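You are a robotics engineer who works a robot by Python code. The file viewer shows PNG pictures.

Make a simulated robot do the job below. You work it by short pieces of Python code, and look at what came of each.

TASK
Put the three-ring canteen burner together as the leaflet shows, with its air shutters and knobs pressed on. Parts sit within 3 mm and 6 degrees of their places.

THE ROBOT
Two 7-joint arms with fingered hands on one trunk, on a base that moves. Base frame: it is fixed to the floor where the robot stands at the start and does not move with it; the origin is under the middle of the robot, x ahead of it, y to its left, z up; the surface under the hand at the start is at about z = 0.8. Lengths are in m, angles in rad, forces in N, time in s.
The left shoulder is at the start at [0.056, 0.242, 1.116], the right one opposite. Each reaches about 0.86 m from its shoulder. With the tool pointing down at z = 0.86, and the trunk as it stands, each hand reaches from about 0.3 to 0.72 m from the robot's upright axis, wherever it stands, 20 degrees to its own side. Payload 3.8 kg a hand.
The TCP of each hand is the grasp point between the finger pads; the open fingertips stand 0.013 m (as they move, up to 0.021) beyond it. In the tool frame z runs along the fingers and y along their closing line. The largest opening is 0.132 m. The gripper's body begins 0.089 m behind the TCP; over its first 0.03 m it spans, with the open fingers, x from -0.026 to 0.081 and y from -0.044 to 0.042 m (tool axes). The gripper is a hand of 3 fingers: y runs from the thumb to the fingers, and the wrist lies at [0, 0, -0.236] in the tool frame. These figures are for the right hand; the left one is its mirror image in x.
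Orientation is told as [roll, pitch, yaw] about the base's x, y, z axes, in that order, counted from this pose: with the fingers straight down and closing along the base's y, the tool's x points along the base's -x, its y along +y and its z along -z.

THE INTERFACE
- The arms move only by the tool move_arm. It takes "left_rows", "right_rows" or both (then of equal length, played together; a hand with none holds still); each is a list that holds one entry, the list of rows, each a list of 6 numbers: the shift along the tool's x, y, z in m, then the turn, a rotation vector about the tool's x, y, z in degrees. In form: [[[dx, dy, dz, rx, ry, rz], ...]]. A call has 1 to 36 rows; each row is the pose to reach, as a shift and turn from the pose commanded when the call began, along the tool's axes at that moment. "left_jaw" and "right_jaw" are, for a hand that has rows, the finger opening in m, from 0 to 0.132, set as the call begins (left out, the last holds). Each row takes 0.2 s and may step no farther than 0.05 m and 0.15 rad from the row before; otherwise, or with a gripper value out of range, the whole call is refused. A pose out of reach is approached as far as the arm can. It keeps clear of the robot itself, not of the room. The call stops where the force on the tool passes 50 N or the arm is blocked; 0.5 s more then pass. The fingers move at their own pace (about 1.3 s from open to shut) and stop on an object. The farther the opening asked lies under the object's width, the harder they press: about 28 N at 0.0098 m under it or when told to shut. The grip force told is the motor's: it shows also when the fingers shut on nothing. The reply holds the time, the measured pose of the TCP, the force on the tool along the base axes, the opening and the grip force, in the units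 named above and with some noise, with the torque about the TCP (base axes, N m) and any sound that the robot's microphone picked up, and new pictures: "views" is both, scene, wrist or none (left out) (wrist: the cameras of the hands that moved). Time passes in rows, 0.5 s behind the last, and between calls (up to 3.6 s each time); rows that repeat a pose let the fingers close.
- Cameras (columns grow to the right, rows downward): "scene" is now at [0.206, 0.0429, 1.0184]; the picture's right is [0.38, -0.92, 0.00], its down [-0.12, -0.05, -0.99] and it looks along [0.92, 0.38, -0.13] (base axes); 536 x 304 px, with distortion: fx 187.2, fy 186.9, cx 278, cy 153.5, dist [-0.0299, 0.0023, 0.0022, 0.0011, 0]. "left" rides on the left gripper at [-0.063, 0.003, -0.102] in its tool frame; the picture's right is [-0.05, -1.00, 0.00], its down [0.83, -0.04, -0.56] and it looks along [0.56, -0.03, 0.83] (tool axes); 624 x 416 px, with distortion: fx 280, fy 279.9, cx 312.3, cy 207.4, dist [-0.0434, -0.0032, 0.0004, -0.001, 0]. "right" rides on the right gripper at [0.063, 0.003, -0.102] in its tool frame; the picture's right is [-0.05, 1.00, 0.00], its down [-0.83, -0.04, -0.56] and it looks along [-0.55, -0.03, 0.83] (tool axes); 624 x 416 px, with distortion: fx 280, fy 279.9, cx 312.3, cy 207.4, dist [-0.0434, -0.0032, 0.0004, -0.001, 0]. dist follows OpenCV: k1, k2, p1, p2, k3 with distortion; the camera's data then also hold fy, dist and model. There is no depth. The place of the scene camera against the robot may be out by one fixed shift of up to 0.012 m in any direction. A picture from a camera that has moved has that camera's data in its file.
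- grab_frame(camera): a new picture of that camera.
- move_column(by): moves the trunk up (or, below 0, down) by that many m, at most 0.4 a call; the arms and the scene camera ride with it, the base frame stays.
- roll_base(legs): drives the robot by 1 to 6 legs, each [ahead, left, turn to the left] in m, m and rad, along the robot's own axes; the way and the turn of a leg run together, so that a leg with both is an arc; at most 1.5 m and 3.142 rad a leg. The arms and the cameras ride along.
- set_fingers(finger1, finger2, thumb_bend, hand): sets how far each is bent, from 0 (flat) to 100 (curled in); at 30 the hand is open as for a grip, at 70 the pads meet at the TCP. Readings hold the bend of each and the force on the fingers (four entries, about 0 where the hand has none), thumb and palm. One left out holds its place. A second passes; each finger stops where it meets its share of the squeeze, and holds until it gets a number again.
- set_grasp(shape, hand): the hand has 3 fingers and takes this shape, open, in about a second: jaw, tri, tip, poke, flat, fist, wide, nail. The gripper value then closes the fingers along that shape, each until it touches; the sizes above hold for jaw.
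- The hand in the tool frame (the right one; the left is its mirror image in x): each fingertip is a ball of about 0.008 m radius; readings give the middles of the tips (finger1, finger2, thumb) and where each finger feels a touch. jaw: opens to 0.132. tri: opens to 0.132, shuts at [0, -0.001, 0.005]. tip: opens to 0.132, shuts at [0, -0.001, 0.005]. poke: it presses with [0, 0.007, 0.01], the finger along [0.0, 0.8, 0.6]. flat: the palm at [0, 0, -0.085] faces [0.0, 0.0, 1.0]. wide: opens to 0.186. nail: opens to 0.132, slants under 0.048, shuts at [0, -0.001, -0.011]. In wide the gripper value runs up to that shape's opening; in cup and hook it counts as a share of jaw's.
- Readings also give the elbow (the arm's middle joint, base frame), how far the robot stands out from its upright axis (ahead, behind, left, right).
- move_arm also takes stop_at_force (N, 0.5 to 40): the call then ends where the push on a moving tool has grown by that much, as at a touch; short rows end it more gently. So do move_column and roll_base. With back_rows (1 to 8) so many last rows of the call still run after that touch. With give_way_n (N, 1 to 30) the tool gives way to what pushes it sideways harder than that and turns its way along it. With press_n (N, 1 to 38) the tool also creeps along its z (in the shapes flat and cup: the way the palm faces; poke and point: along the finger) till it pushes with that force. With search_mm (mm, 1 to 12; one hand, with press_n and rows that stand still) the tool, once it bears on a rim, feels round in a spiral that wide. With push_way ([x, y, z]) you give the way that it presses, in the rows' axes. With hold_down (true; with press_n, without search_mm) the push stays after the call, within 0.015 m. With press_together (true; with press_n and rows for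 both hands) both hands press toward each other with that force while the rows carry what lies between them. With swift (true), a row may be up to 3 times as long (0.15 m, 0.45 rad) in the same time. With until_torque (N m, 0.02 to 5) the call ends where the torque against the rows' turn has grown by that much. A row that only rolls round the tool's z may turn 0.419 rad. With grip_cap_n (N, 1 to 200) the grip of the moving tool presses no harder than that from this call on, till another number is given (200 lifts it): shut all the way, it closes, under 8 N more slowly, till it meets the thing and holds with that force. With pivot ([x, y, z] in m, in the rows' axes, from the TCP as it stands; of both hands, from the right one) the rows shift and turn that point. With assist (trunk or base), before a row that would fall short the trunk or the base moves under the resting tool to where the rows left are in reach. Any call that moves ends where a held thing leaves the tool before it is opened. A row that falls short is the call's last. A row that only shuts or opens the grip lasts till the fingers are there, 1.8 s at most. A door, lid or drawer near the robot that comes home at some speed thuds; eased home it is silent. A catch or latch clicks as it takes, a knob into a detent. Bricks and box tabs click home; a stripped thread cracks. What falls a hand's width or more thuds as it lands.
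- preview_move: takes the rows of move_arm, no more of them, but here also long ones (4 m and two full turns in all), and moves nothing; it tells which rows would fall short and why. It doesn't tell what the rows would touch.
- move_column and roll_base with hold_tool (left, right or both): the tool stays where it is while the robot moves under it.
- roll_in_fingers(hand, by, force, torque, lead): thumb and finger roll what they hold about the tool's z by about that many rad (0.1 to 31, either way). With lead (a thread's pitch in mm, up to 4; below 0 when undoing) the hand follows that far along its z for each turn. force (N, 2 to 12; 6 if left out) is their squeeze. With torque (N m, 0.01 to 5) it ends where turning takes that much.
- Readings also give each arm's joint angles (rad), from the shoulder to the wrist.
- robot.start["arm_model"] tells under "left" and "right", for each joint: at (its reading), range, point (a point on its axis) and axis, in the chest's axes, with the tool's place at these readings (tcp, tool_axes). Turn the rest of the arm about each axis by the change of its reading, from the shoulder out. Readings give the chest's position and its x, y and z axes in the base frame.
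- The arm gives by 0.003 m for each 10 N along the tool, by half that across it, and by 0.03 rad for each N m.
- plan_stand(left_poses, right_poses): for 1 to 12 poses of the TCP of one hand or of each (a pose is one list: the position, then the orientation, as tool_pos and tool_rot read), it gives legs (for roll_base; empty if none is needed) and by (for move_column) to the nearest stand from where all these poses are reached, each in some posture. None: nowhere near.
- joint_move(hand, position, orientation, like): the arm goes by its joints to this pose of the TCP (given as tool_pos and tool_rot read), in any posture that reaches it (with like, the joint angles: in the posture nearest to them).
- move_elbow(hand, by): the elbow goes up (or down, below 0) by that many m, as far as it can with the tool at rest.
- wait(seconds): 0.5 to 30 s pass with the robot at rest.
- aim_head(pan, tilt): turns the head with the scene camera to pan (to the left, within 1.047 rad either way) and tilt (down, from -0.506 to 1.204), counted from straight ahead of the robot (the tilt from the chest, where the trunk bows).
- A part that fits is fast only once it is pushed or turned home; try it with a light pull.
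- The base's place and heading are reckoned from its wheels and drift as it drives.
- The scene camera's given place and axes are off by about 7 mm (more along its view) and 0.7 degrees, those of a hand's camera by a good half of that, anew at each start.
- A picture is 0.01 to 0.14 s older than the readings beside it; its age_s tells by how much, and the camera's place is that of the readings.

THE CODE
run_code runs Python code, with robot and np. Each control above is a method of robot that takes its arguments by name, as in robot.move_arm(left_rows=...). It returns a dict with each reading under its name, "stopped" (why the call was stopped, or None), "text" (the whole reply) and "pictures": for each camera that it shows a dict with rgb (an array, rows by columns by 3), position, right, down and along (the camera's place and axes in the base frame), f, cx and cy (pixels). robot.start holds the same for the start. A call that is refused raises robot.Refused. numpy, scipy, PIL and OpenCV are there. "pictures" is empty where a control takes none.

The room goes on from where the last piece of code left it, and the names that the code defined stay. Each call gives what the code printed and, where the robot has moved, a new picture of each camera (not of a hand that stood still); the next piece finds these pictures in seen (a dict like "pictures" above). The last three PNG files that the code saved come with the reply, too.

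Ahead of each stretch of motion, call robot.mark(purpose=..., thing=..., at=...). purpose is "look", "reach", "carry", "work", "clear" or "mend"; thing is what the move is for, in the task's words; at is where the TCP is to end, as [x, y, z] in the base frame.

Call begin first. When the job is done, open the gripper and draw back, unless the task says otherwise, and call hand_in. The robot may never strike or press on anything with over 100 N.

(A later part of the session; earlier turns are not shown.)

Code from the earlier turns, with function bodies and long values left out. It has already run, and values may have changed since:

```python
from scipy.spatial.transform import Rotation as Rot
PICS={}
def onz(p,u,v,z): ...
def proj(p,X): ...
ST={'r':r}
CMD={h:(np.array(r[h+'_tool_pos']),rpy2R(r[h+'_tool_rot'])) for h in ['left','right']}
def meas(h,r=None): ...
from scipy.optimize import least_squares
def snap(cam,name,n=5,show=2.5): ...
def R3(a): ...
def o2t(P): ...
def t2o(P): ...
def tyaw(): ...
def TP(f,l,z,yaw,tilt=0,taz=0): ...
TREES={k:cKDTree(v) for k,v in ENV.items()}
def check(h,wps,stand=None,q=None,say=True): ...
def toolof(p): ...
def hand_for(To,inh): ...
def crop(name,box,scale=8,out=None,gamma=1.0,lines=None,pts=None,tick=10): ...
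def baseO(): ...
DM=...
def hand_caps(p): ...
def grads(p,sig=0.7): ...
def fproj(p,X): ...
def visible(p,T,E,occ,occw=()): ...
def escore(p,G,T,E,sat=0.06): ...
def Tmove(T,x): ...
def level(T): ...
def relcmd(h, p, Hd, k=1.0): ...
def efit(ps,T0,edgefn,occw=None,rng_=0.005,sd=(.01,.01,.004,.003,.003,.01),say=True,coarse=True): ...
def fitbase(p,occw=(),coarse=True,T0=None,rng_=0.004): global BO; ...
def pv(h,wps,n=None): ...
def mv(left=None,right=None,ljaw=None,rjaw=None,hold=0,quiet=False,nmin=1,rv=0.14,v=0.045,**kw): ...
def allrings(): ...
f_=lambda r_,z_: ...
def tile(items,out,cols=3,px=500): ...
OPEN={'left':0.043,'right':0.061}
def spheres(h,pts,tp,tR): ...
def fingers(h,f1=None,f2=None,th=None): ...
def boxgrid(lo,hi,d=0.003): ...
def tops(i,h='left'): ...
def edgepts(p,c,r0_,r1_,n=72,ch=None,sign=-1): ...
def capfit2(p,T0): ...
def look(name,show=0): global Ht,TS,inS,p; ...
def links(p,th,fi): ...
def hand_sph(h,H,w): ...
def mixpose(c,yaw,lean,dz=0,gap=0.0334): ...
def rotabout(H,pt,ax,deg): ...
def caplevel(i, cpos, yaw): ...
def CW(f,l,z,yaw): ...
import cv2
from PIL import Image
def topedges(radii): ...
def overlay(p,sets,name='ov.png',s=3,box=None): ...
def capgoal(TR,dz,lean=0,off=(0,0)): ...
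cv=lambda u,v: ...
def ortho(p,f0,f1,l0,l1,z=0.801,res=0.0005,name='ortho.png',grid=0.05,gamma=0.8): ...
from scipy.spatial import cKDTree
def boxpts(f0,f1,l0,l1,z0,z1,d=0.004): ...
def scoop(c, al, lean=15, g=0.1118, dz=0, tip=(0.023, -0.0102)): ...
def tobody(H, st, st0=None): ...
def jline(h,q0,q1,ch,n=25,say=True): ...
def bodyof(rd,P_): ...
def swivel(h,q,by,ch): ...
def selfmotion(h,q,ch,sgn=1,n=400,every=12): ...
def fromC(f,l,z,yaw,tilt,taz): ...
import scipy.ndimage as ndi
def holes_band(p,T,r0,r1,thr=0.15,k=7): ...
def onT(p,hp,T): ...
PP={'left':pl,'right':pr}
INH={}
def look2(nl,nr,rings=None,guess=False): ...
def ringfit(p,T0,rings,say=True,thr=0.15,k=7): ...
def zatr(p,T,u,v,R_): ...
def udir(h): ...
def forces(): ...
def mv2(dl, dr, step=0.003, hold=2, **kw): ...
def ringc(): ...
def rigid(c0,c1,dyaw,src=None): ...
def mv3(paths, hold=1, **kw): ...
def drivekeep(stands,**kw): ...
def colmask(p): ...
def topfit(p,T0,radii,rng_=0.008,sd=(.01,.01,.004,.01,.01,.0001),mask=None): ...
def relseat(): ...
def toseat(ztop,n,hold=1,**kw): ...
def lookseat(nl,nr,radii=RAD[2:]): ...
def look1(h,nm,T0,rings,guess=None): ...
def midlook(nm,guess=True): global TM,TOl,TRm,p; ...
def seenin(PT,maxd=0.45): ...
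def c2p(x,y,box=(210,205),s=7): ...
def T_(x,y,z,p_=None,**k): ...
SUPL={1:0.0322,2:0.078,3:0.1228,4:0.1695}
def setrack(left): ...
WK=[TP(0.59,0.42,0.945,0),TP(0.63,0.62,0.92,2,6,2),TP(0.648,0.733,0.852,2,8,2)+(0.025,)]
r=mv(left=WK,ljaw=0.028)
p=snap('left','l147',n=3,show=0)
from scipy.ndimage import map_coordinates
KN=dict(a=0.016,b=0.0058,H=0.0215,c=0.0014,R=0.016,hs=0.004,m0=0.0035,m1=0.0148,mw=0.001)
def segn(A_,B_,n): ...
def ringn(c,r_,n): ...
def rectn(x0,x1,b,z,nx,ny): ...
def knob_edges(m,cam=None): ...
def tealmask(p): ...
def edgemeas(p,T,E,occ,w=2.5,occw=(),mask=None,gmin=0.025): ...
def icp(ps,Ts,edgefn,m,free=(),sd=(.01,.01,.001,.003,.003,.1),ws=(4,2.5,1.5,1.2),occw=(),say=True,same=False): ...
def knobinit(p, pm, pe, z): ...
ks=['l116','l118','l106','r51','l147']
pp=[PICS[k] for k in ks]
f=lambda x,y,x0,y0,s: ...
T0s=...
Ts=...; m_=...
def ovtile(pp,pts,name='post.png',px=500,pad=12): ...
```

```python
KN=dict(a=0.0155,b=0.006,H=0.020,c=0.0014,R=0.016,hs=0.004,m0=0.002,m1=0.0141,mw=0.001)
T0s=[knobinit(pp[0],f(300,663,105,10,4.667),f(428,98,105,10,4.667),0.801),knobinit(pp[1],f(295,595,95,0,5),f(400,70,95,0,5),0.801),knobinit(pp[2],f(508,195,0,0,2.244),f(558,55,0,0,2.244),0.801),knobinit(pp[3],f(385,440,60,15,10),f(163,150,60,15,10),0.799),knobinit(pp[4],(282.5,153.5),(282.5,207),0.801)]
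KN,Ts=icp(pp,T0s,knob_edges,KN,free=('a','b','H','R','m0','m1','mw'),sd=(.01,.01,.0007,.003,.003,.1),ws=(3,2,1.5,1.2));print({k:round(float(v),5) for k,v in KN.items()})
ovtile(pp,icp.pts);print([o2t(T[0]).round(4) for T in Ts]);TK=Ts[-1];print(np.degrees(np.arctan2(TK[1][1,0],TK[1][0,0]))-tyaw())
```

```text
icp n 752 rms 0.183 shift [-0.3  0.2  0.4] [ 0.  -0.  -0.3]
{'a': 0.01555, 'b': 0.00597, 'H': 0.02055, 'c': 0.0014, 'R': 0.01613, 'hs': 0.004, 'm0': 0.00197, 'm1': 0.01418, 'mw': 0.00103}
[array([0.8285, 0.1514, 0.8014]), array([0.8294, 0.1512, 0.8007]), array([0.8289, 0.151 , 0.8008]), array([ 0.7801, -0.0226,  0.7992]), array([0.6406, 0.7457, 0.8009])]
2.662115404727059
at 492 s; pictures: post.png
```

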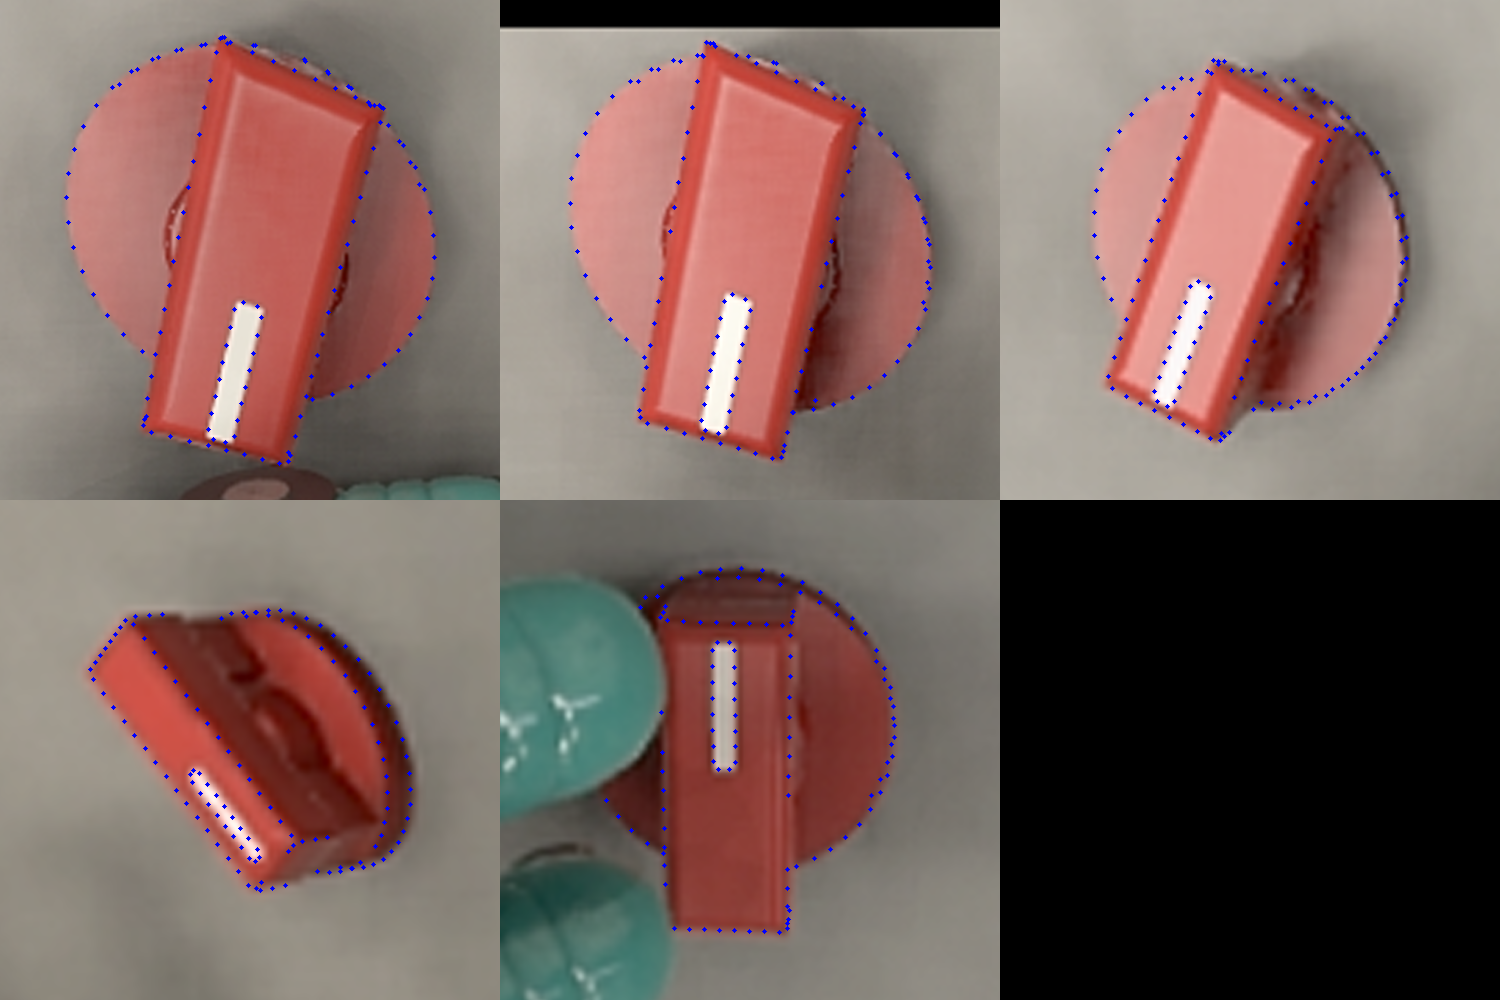

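```python
def tyawof(T): return np.degrees(np.arctan2(T[1][1,0],T[1][0,0]))-tyaw()
def knobgrip(TK,yaw,tilt=0,taz=0,hz=0.0145):
    R_=TP(0,0,0,yaw,tilt,taz)[1];return (TK[0]+[0,0,hz]-R_@[0,-0.0005,0.005],R_)
G=knobgrip(TK,tyawof(TK),5,tyawof(TK));check('left',[G])
Gc=relcmd('left',p,G,k=0.5)
r=mv(left=[(Gc[0]+[0,0,0.016],Gc[1],0.012),(Gc[0],Gc[1],0.007)])
def knoblook(h,nm,T0=None,inh=None,sd=(.005,.005,.003,.02,.02,.05),ws=(4,2.5,1.5,1.2),show=True):
    p_=snap(h,nm,n=3,show=0);H=toolof(p_);PP[h]=p_
    if inh is not None:T0=(H[0]+H[1]@inh[0],H[1]@inh[1])
    T_=icp([p_],[T0],knob_edges,KN,sd=sd,ws=ws)[1][0];INH[h]=(H[1].T@(T_[0]-H[0]),H[1].T@T_[1])
    print('knob',o2t(T_[0]).round(4),'yaw %.1f'%tyawof(T_),'up',T_[1][:,2].round(3),'tips in knob',((np.array(ST['r'][h+'_fingertips'])-INH[h][0])@INH[h][1]).round(4).tolist())
    if show: ovtile([p_],icp.pts,px=700,pad=25)
    return T_
TK=knoblook('left','l148',TK,sd=(.005,.005,.002,.003,.003,.05),ws=(6,3,1.5,1.2))
```

```text
left err max 0.0000/0.000 end 0.0000 q [ 1.36  0.96 -1.75  0.58 -1.05  1.1  -1.74] elbowT [0.35  0.661 1.154] {'leftwall': (0.037, 'f-2')}
t 493.3 stopped: None | base [0.0171, 0.25, 0.209] chest [0.0002, 0.2459, 1.183]
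left pos [0.4767, 0.8628, 0.8206] rot [ 0.2 -4.9 14. ] F [-0.1, 0.3, -0.3] M [-0.03, -0.03, 0.0] w 0.0292 g 0.0 q [1.365, 0.97, -1.745, 0.597, -1.065, 1.096, -1.719] elb [0.2062, 0.7243, 1.1568]
  >> left joints allow a turn about the tool's z of: [1.222, -4.887]
  T [0.6391 0.747  0.8206] err [-0.0011  0.0012  0.0014] elbowT [0.347 0.663 1.157] ff [0.0, 0.1, 0.0, 0.1, 0.0, 0.1]
icp n 116 rms 0.251 shift [ 0.1 -1.8  0.6] [-0.   0.   2.2]
knob [0.6408 0.7439 0.8015] yaw 4.9 up [-0.  0.  1.] tips in knob [[0.0114, 0.0229, 0.0148], [-0.0118, 0.0245, 0.013], [-0.001, -0.0209, 0.0151]]
at 493 s; pictures: scene, left, post.png
```

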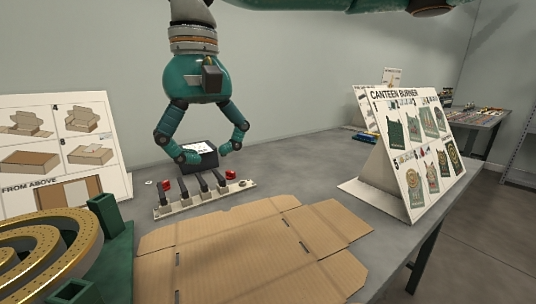

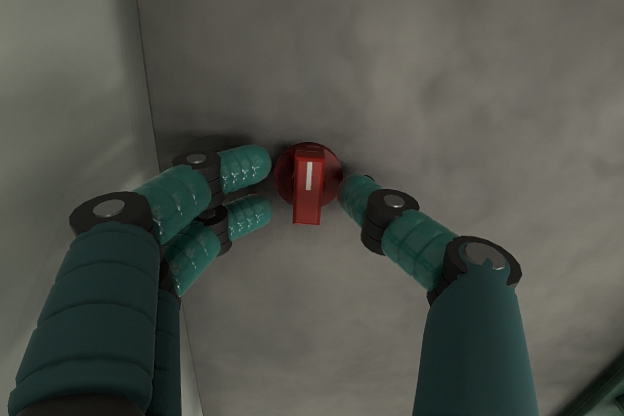

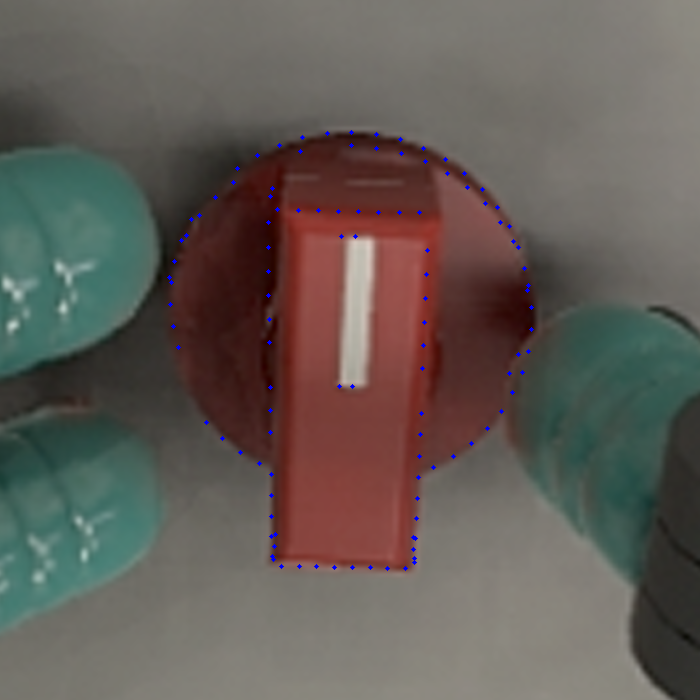

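```python
def coarse(p,T0,edgefn,m,rng=0.003,yaws=(-3,0,3),zs=(0,),sig=0.9,top=3,step=0.0004):
    if 'G' not in p: p['G']=grads(p,0.7);p['teal']=tealmask(p)
    E,occ=edgefn(m,T0[1].T@(p['position']-T0[0]));E=E[visible(p,T0,E,occ)];U=np.round(fproj(p,E[:,:3]@T0[1].T+T0[0])).astype(int);E=E[~p['teal'][U[:,1],U[:,0]]]
    G_=grads(p,sig);g=np.arange(-rng,rng+1e-6,step);C=[np.array([a,b,z,0,0,np.radians(y)]) for a in g for b in g for y in yaws for z in zs]
    v=np.array([escore(p,G_,Tmove(T0,x),E,0.1).mean() for x in C]);return Tmove(T0,C[v.argmax()])
def knoblook(h,nm,T0=None,inh=None,sd=(.005,.005,.003,.02,.02,.05),show=True,rng=0.003,yaws=(-3,0,3)):
    p_=snap(h,nm,n=3,show=0) if isinstance(nm,str) else nm;H=toolof(p_);PP[h]=p_
    if inh is not None:T0=(H[0]+H[1]@inh[0],H[1]@inh[1])
    T0=coarse(p_,T0,knob_edges,KN,rng,yaws)
    T_=icp([p_],[T0],knob_edges,KN,sd=sd,ws=(2,1.5,1.2,1.2))[1][0];INH[h]=(H[1].T@(T_[0]-H[0]),H[1].T@T_[1])
    print('knob',o2t(T_[0]).round(4),'yaw %.1f'%tyawof(T_),'up',T_[1][:,2].round(3),'tips in knob',((np.array(ST['r'][h+'_fingertips'])-INH[h][0])@INH[h][1]).round(4).tolist())
    if show: ovtile([p_],icp.pts,px=600,pad=25)
    return T_
TK=knoblook('left',PICS['l148'],Ts[-1],sd=(.005,.005,.002,.003,.003,.05))
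```

```text
icp n 162 rms 0.186 shift [0.3 0.  0.7] [ 0.1 -0.  -0.1]
knob [0.6409 0.7435 0.8016] yaw 2.6 up [ 0.    -0.002  1.   ] tips in knob [[0.0104, 0.0237, 0.0146], [-0.0128, 0.0244, 0.0128], [-0.0002, -0.0206, 0.015]]
at 493 s; pictures: post.png
```

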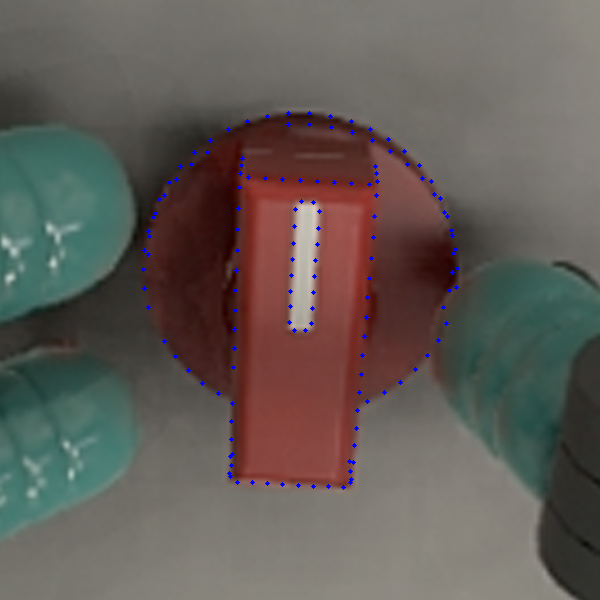

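```python
c=CMD['left'];d=TK[1]@[0.0008,-0.0013,0.0003]
r=mv3({'left':[(c[0]+d,c[1])]},hold=3,left_jaw=0.0,grip_cap_n=22)
print(r['left_width'],r['left_grip_force'],r.get('left_touch'),r['left_wrist_force'])
robot.mark(purpose='carry',thing='left knob',at=list(map(float,t2o([0.389,0.395,0.90]))))
c=CMD['left'];r=mv3({'left':[(c[0]+[0,0,z],c[1]) for z in (0.003,0.01,0.02)]},hold=0)
print(r['left_width'],r['left_grip_force'],r.get('left_touch'),r['left_wrist_force'])
TK=knoblook('left','l149',inh=INH['left']);print(INH['left'][0].round(4),INH['left'][1].round(3))
```

```text
t 494.6 stopped None
  left [0.6403 0.7444 0.8214] [ 0.2 -4.9 14.2] err [-0.0005  0.      0.0019] ff [1.0, 1.0, 0.1, 0.0, 1.9, 0.1] elb [0.346 0.662 1.153]
0.0085 19.6 [[-0.0127, 0.0062, 0.0065], [0.0112, 0.006, 0.0062], [0.0012, -0.0068, 0.0084]] [0.7, 0.3, 0.3]
t 495.6 stopped None
  left [0.64   0.7457 0.8408] [ 0.2 -4.9 14.2] err [-0.001   0.0012  0.0013] ff [9.0, 9.8, 0.1, 0.0, 19.2, 0.1] elb [0.343 0.672 1.172]
0.0105 22.2 [[-0.0125, 0.0065, 0.0039], [0.012, 0.0074, 0.0051], [0.0002, -0.0052, 0.0044]] [-0.4, 0.1, 0.0]
icp n 103 rms 0.175 shift [0.2 0.2 0.4] [ 0.4 -0.8  0.2]
knob [0.6392 0.7446 0.8221] yaw 2.9 up [-0.012 -0.012  1.   ] tips in knob [[0.0134, 0.0116, 0.0153], [-0.0107, 0.0121, 0.013], [0.0012, -0.0105, 0.0165]]
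[ 0.0023 -0.0001  0.0185] [[-0.997 -0.003 -0.075]
 [-0.003  1.    -0.004]
 [ 0.075 -0.004 -0.997]]
at 496 s; pictures: scene, left, post.png
```

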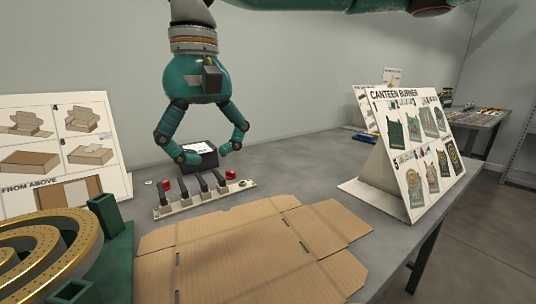

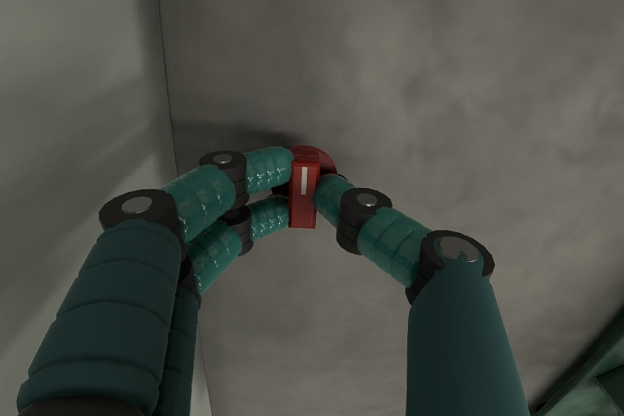

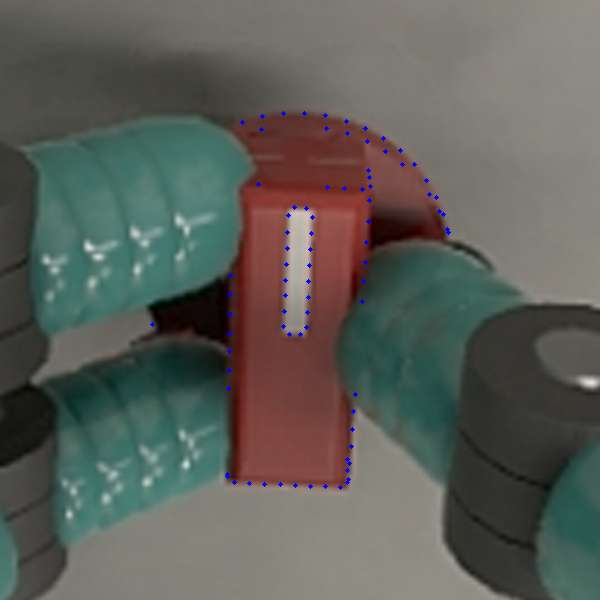

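```python
BO=level(baseO());OPEN['left']=0.011
def stemT(k,dz=0): return (BO[0]+BO[1]@[DM['sa'],k*DM['sp'],DM['hs']+dz],BO[1]@R3(np.pi))
Hh=hand_for(stemT(1,0.018),INH['left'])
WK=[TP(0.625,0.68,0.91,25,4,25),TP(0.58,0.52,0.955,80),TP(0.47,0.40,0.96,140),(Hh[0]+[0.01,0,0.012],Hh[1]),Hh+(0.02,)]
check('left',WK);print(pv('left',WK,26)['text'][:300]);print(DM)
```

```text
left err max 0.0000/0.000 end 0.0000 q [ 2.24  0.93 -2.28  2.22 -1.23  0.76  2.86] elbowT [0.336 0.589 1.38 ] {'leftwall': (0.051, 'f-2')}
every row is in reach
left fingertips at the last pose, as now bent (base frame): [[0.288, 0.455, 0.924], [0.312, 0.459, 0.922], [0.295, 0.479, 0.925]]
{'sa': np.float64(-0.186), 'sp': 0.044, 'hs': np.float64(0.0754), 'rs': np.float64(0.0036), 'Rp': np.float64(0.135), 'Lp': np.float64(0.0286), 'Wp': np.float64(0.0225), 'hp': np.float64(0.0802), 'hr': np.float64(0.048), 'rr': np.float64(0.0108), 'ri': np.float64(0.0078), 'fo': np.float64(0.0165), 'fi': np.float64(0.0123), 'hf': np.float64(0.0066), 'F1a': np.float64(-0.0314), 'F3a': np.float64(-0.0832), 'w': np.float64(0.1232), 'a0': np.float64(-0.2038), 'a1': np.float64(0.1241), 'P1a': np.float64(0.0106), 'P1b': np.float64(0.0943), 'P2a': np.float64(0.0537), 'P2b': np.float64(0.0003), 'P3a': np.float64(0.0836), 'P3b': np.float64(-0.0431), 'P4a': np.float64(-0.0184), 'P4b': np.float64(-0.0508)}
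at 496 s; pictures: scene
```

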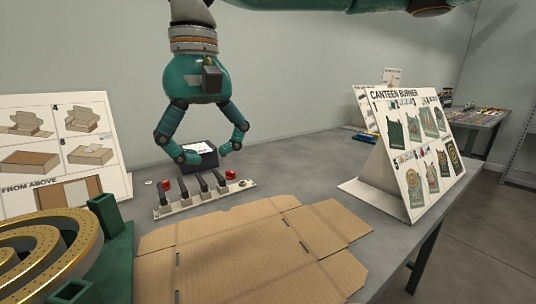

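```python
r=mv(left=WK)
TK=knoblook('left','l150',inh=INH['left'],show=False);p=PP['left'];print(INH['left'][0].round(4),INH['left'][1][:,2].round(3))
ps=snap('scene','s16',n=3,show=0)
BO=level(baseO());fitbase(p,allrings(),rng_=0.004);print(o2t(BO[0]).round(4),tyawof(BO),BO[1][:,2].round(4))
overlay(p,[(efit.items[0][1],(255,0,0))],s=2)
```

```text
t 500.9 stopped: None | base [0.0171, 0.25, 0.209] chest [-0.0027, 0.2458, 1.1834]
left pos [0.2971, 0.4697, 0.9292] rot [  -0.3   -4.1 -168.9] F [0.6, -0.6, -0.6] M [0.02, 0.02, 0.02] w 0.0092 g 21.5 q [2.264, 0.902, -2.318, 2.22, -1.216, 0.726, 2.848] elb [0.2077, 0.6415, 1.3858]
  >> left_touch: [[-0.0125, 0.0065, 0.0047], [0.0125, 0.0063, 0.0043], [-0.0001, -0.0062, 0.0039]]
  >> left joints allow a turn about the tool's z of: [5.934, -0.349]
  T [0.3875 0.3956 0.9292] err [-0.0008  0.0003  0.001 ] elbowT [0.333 0.581 1.386] ff [9.0, 9.7, 0.0, 0.1, 19.5, 0.0]
icp n 104 rms 0.201 shift [-0.4 -0.3 -0.5] [0.8 0.4 2.5]
knob [0.3891 0.3952 0.9097] yaw -180.6 up [-0.014  0.009  1.   ] tips in knob [[0.0131, 0.012, 0.0147], [-0.0098, 0.0119, 0.0127], [0.0017, -0.0113, 0.0159]]
[ 0.0026 -0.0006  0.019 ] [-0.081 -0.018 -0.997]
efit n 860 score 0.418 shift mm [-0.6 -0.3  2.3] rot deg [-0.   -0.08 -0.09]
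[0.5744 0.3508 0.8185] -0.15845072188165865 [-1.4e-03 -2.0e-04  1.0e+00]
at 501 s; pictures: scene, left, ov.png
```

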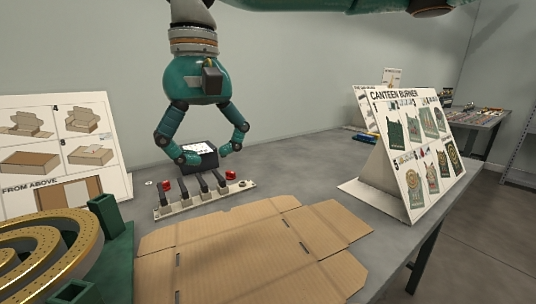

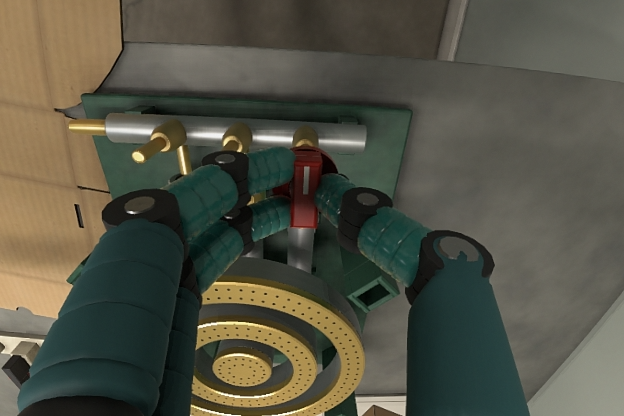

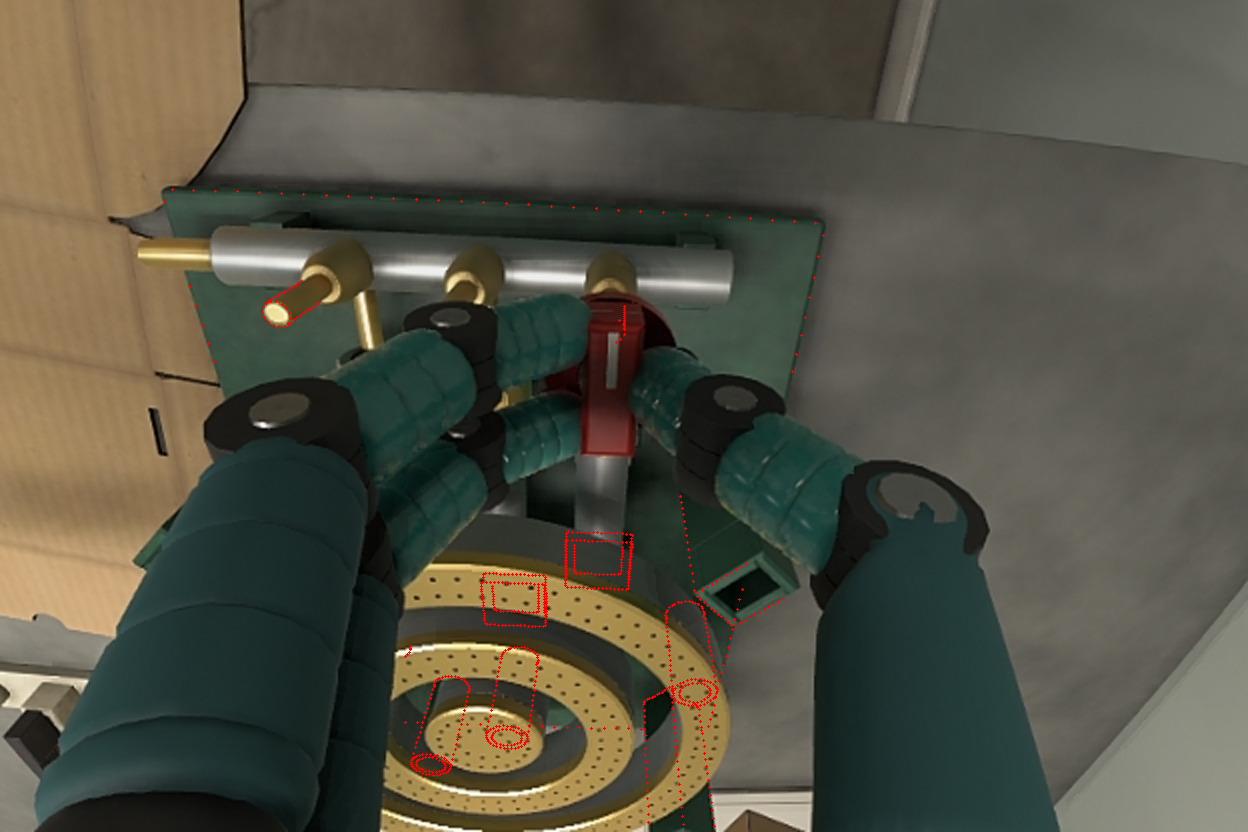

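```python
def vcyln(c,r_,z0,z1,cam,n):
    d=cam[:2]-c;D=np.linalg.norm(d);a=np.arctan2(d[1],d[0]);b=np.arccos(min(1,r_/D))
    return np.vstack([segn([*(c+r_*np.array([np.cos(a+s*b),np.sin(a+s*b)])),z0],[*(c+r_*np.array([np.cos(a+s*b),np.sin(a+s*b)])),z1],n) for s in(-1,1)])
def rot_edges(E,c,a):
    R_=R3(a);return np.c_[E[:,:3]@R_.T+[c[0],c[1],0],E[:,3:]@R_.T]
BM=dict(DM);BM.update(Li=0.0206,Wi=0.0145,zs0=0.056)
DONE={'knob':[],'sup':[]}
def burner_edges(m,cam):
    E=[];occ=[('cyl',np.zeros(2),0.105,0.052,0.082)]
    for an in (45,135,225,315):
        a=np.radians(an);c=m['Rp']*np.array([np.cos(a),np.sin(a)]);L,W=m['Lp']/2,m['Wp']/2
        e=[rectn(-L,L,W,m['hp'],12,10),rectn(-L,L,W,0,5,4)]+[segn([sx*L,sy*W,0.003],[sx*L,sy*W,m['hp']],12) for sx in(-1,1) for sy in(-1,1)]
        if an not in DONE['sup']: e.append(rectn(-m['Li']/2,m['Li']/2,m['Wi']/2,m['hp'],10,8))
        else: occ+=[('box',c,a,0.016,0.007,m['hp'],m['hp']+0.02),('box',c*0.72,a,0.035,0.006,m['hp']+0.005,m['hp']+0.02)]
        E.append(rot_edges(np.vstack(e),c,a));occ.append(('box',c,a,L-0.0001,W-0.0001,0,m['hp']-0.0001))
    for k in (1,0,-1):
        c=np.array([m['sa'],k*m['sp']])
        if k not in DONE['knob']: E+=[ringn([*c,m['hs']],m['rs'],20),vcyln(c,m['rs'],m['zs0'],m['hs'],cam,16)];occ.append(('cyl',c,m['rs']-0.0001,0.03,m['hs']-0.0001))
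        else: occ.append(('cyl',c,0.017,0.06,0.086))
        occ.append(('cyl',c,0.009,0.02,0.05))
    E.append(rectn(m['a0'],m['a1'],m['w'],0,50,40));occ.append(('cap',np.array([m['sa'],0.085,0.019]),np.array([m['sa'],-0.11,0.019]),0.011))
    return np.vstack(E),occ
def knobocc(T): return [('cap',T[0]+T[1]@[0,0,0.003],T[0]+T[1]@[0,0,0.008],0.018),('cap',T[0]+T[1]@[-0.012,0,0.015],T[0]+T[1]@[0.012,0,0.015],0.011)]
def burnerfit(p,occw=(),T0=None,sd=(.005,.005,.003,.004,.004,.01),ws=(3,2,1.5,1.2)):
    global BO
    BO=icp([p],[T0 or level(BO)],burner_edges,BM,sd=sd,ws=ws,occw=list(occw)+hand_caps(p))[1][0];print('burner',o2t(BO[0]).round(4),'%.2f'%tyawof(BO),BO[1][:,2].round(4));return BO
ks=['l150','l146','l137','r55','l124'];pp=[PICS[k] for k in ks]
m_,Ts=icp(pp[:4],[BO,level(baseO()),level(baseO()),(level(baseO())[0]+t2o([-0.004,0,-0.002])-t2o([0,0,0]),level(baseO())[1])],burner_edges,BM,free=('Li','Wi','rs'),sd=(.005,.005,.003,.004,.004,.01),ws=(4,3,2,1.5,1.2),occw=knobocc(TK))
print({k:round(float(m_[k]),5) for k in ('Li','Wi','rs')},[o2t(T[0]).round(4) for T in Ts])
burnerfit(p,knobocc(TK));overlay(p,[(icp.pts[0],(255,0,0))],s=4,box=(70,80,420,330))
crop('l150',(120,110,200,175),scale=14,out='post')
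S=stemT(1);print('knob in stem frame',(S[1].T@(TK[0]-S[0])).round(4),'tilt',(S[1].T@TK[1][:,2]).round(3),'yaw',tyawof(TK)-tyawof(S))
```

```text
icp n 1131 rms 0.220 shift [-0.1 -0.2 -0.4] [-0.1  0.1  0.2]
{'Li': 0.01889, 'Wi': 0.013, 'rs': 0.00376} [array([0.5743, 0.3506, 0.8181]), array([0.5756, 0.3505, 0.8167]), array([0.5741, 0.351 , 0.8169]), array([0.5721, 0.3504, 0.8157])]
icp n 168 rms 0.229 shift [-0.2  0.2 -0.2] [0.  0.1 0.2]
burner [0.5742 0.3511 0.8183] 0.03 [2.4e-03 4.0e-04 1.0e+00]
knob in stem frame [-0.0007 -0.0003  0.0156] tilt [ 0.014 -0.011  1.   ] yaw -0.6448520176300576
at 501 s; pictures: ov.png, post.png
```

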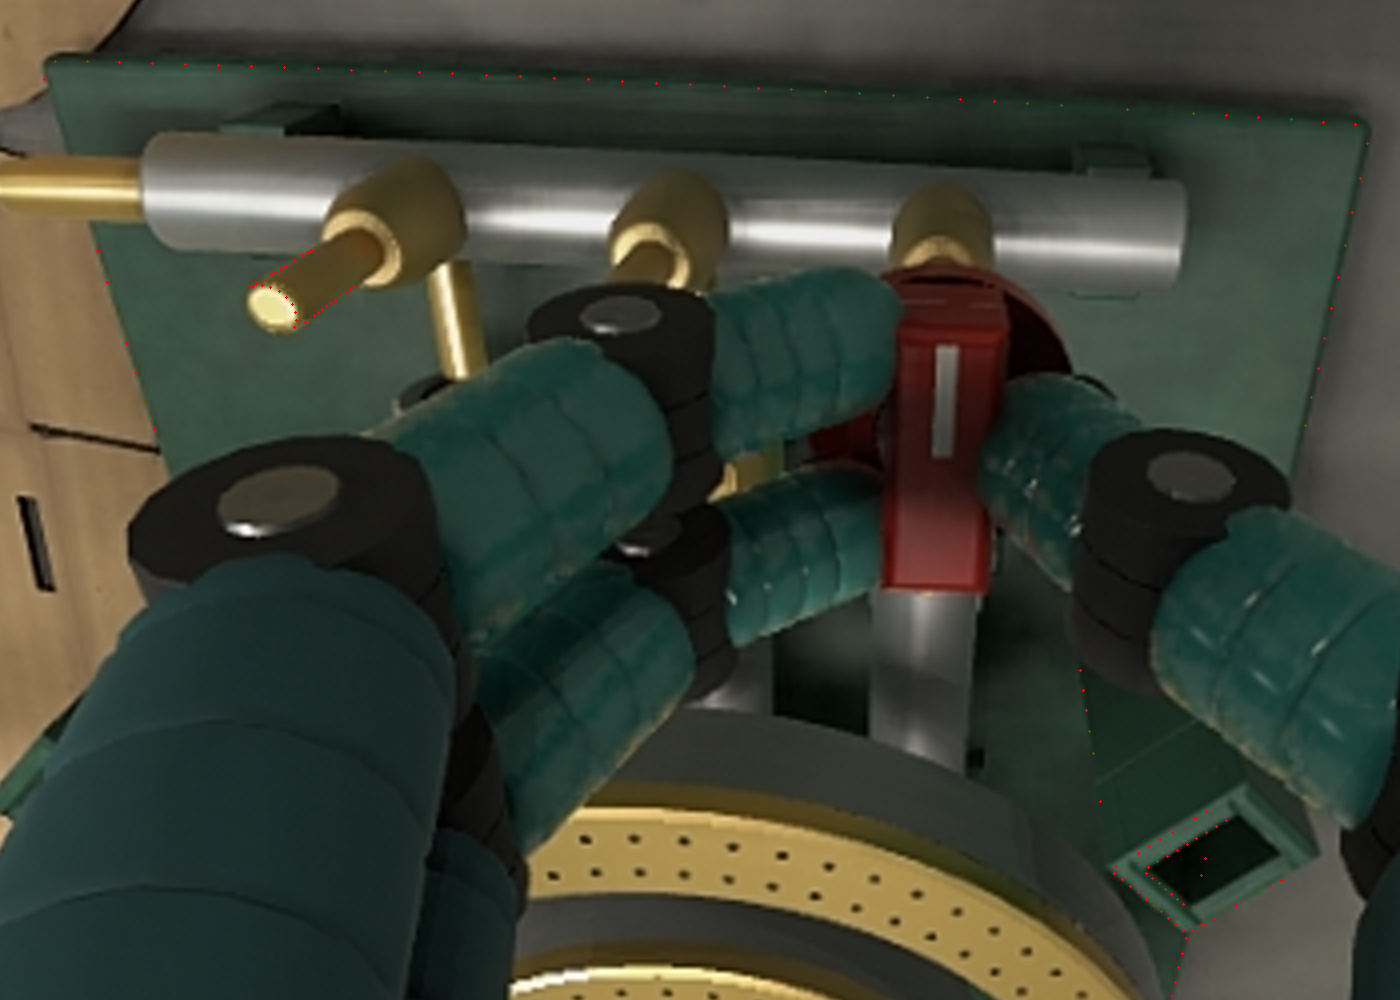

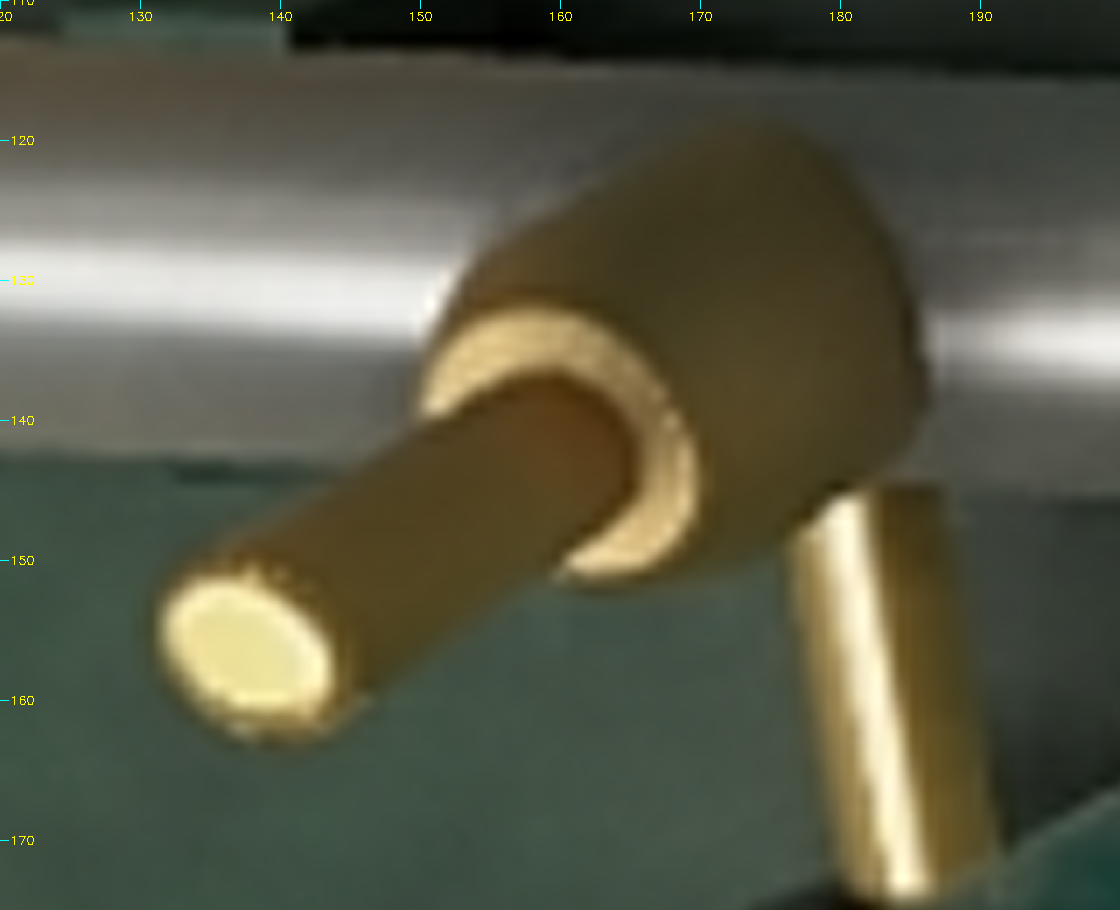

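```python
def goal_from(h,Tobj,k=1.0,rot=True):
    Hd=hand_for(Tobj,INH[h]);G=relcmd(h,PP[h],Hd,k)
    return G if rot else (CMD[h][0]+Tobj[0]-(toolof(PP[h])[0]+toolof(PP[h])[1]@INH[h][0]),CMD[h][1])
def lerpH(A_,B_,s): return (A_[0]+(B_[0]-A_[0])*s,A_[1]@Rot.from_rotvec(Rot.from_matrix(A_[1].T@B_[1]).as_rotvec()*s).as_matrix())
def knobrel(h,nm,k):
    global TK
    TK=knoblook(h,nm,inh=INH[h],show=False,rng=0.002);burnerfit(PP[h],knobocc(TK),sd=(.003,.003,.002,.004,.004,.01));S=stemT(k)
    print('>> knob in stem frame',(S[1].T@(TK[0]-S[0])).round(4),'tilt',(S[1].T@TK[1][:,2]).round(3)[:2],'yaw %.1f'%((tyawof(TK)-tyawof(S)+180)%360-180))
BM.update(Li=0.0189,Wi=0.013)
S=stemT(1,0.003);G=goal_from('left',level(S));c=CMD['left']
r=mv3({'left':[lerpH(c,G,s) for s in (0.45,0.8,1)]},hold=1)
knobrel('left','l151',1)
```

```text
t 501.9 stopped None
  left [0.3872 0.3931 0.9142] [  -0.7   -4.5 -168.4] err [-0.0002 -0.0016 -0.0014] ff [9.1, 9.4, 0.0, 0.1, 19.5, 0.0] elb [0.344 0.572 1.381]
icp n 104 rms 0.199 shift [ 0.  0. -0.] [ 0.3 -0.1  0.5]
knob [0.3864 0.3937 0.896 ] yaw -179.7 up [-0.002  0.01   1.   ] tips in knob [[0.0132, 0.0119, 0.0147], [-0.0097, 0.012, 0.0126], [0.0016, -0.0113, 0.016]]
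icp n 151 rms 0.232 shift [-0.7 -0.6 -0.9] [ 0.2 -0.  -0.1]
burner [0.5735 0.3504 0.8174] -0.07 [-0.     -0.0043  1.    ]
>> knob in stem frame [0.0011 0.0006 0.0033] tilt [-0.001 -0.014] yaw 0.4
at 502 s; pictures: scene, left
```

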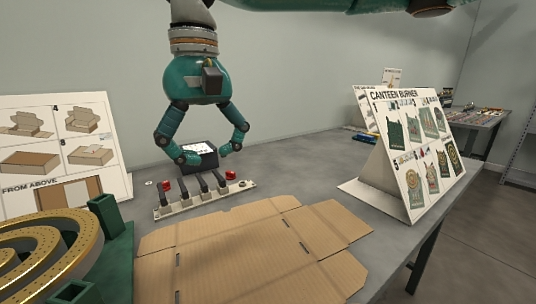

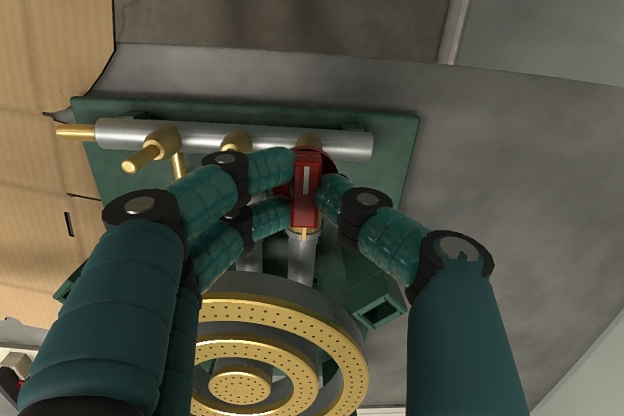

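```python
robot.mark(purpose='work',thing='left knob',at=list(map(float,meas('left')[0]+[0,0,-0.016])))
c=CMD['left'];d=stemT(1)[1]@[-0.0008,-0.0005,0]
r=mv(left=[(c[0]+d+[0,0,-0.0015],c[1],0.0015),(c[0]+d+[0,0,-0.022],c[1],0.003)],stop_at_force=8)
knobrel('left','l152',1)
```

```text
!! resync left short of the last row by [-0.0021  0.0007  0.0061]
t 504.2 stopped: stopped in row 9 (left hand): the force on the tool changed by as much as was asked; the commanded pose now lies on the row's line, as far along as the tool got | base [0.0171, 0.25, 0.209] chest [-0.0031, 0.2455, 1.1833]
left pos [0.2961, 0.4702, 0.8997] rot [  -1.1   -5.  -168.3] F [-2.4, -0.5, 1.0] M [0.0, 0.02, 0.0] w 0.0092 g 22.8 q [2.197, 0.841, -2.335, 2.183, -1.262, 0.684, 2.887] elb [0.2263, 0.6311, 1.3669]
  >> left_touch: [[-0.0118, 0.0059, 0.0058], [0.0119, 0.0057, 0.0046], [-0.0003, -0.0067, 0.0035]]
  >> left joints allow a turn about the tool's z of: [5.934, -0.349]
  >> heard: snap
  >> stopped in row 9 (left hand): the force on the tool changed by as much as was asked; the commanded pose now lies on the row's line, as far along as the tool got
  T [0.3866 0.3963 0.8997] err [0. 0. 0.] elbowT [0.349 0.568 1.367] ff [9.2, 10.1, 0.0, 0.0, 20.1, 0.0]
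icp n 104 rms 0.206 shift [-0.2  0.1  0.1] [0.4 0.3 0.3]
knob [0.3879 0.3949 0.8793] yaw -179.4 up [0.    0.014 1.   ] tips in knob [[0.0129, 0.0118, 0.0145], [-0.01, 0.012, 0.0124], [0.0012, -0.0113, 0.016]]
icp n 199 rms 0.228 shift [-0.2  0.4 -1.2] [-0.1  0.1  0.1]
burner [0.5732 0.3509 0.8161] -0.00 [0.0015 0.0022 1.    ]
>> knob in stem frame [-0.0006  0.0001 -0.0124] tilt [-0.001 -0.012] yaw 0.6
at 504 s; pictures: scene, left
```

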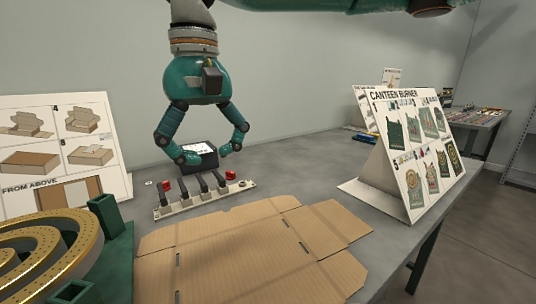

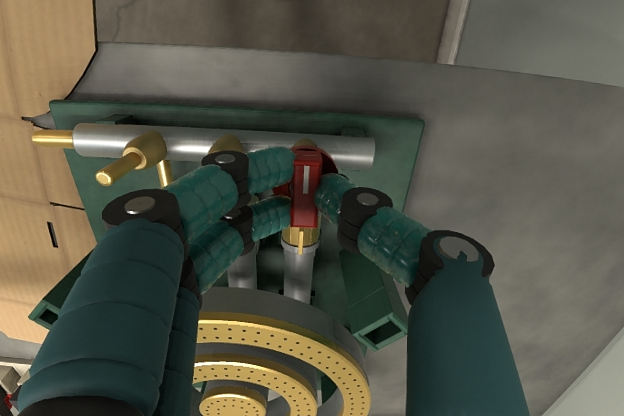

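```python
c=CMD['left']
r=mv(left=[(c[0]+[0,0,-0.008],c[1],0.002)],stop_at_force=14)
knobrel('left','l153',1)
```

```text
!! resync left short of the last row by [ 0.     -0.0001  0.0081]
t 505.9 stopped: stopped in row 6 (left hand): the force on the tool changed by as much as was asked; the commanded pose now lies on the row's line, as far along as the tool got | base [0.0171, 0.25, 0.209] chest [-0.0031, 0.2455, 1.1832]
left pos [0.2961, 0.4701, 0.8998] rot [  -1.1   -5.  -168.4] F [-2.0, -0.5, 0.2] M [0.03, 0.02, 0.02] w 0.0091 g 21.5 q [2.199, 0.841, -2.335, 2.183, -1.262, 0.684, 2.889] elb [0.2258, 0.6305, 1.3678]
  >> left_touch: [[-0.0126, 0.0065, 0.0048], [0.0116, 0.0055, 0.0051], [0.0003, -0.0076, 0.0033]]
  >> left joints allow a turn about the tool's z of: [5.934, -0.349]
  >> stopped in row 6 (left hand): the force on the tool changed by as much as was asked; the commanded pose now lies on the row's line, as far along as the tool got
  T [0.3866 0.3962 0.8998] err [0. 0. 0.] elbowT [0.348 0.567 1.368] ff [9.4, 9.9, 0.1, 0.1, 20.6, 0.0]
icp n 105 rms 0.202 shift [-0.  -0.  -0.1] [ 0.1  0.1 -0.1]
knob [0.3879 0.395  0.8794] yaw -179.4 up [-0.002  0.015  1.   ] tips in knob [[0.013, 0.0119, 0.0146], [-0.0099, 0.0121, 0.0124], [0.0012, -0.0112, 0.0161]]
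icp n 196 rms 0.232 shift [-0.   0.1 -0. ] [-0.1  0.1  0. ]
burner [0.5732 0.351  0.8161] 0.01 [0.0021 0.0023 1.    ]
>> knob in stem frame [-0.0005  0.0001 -0.0125] tilt [ 0.002 -0.013] yaw 0.5
at 506 s; pictures: scene
```

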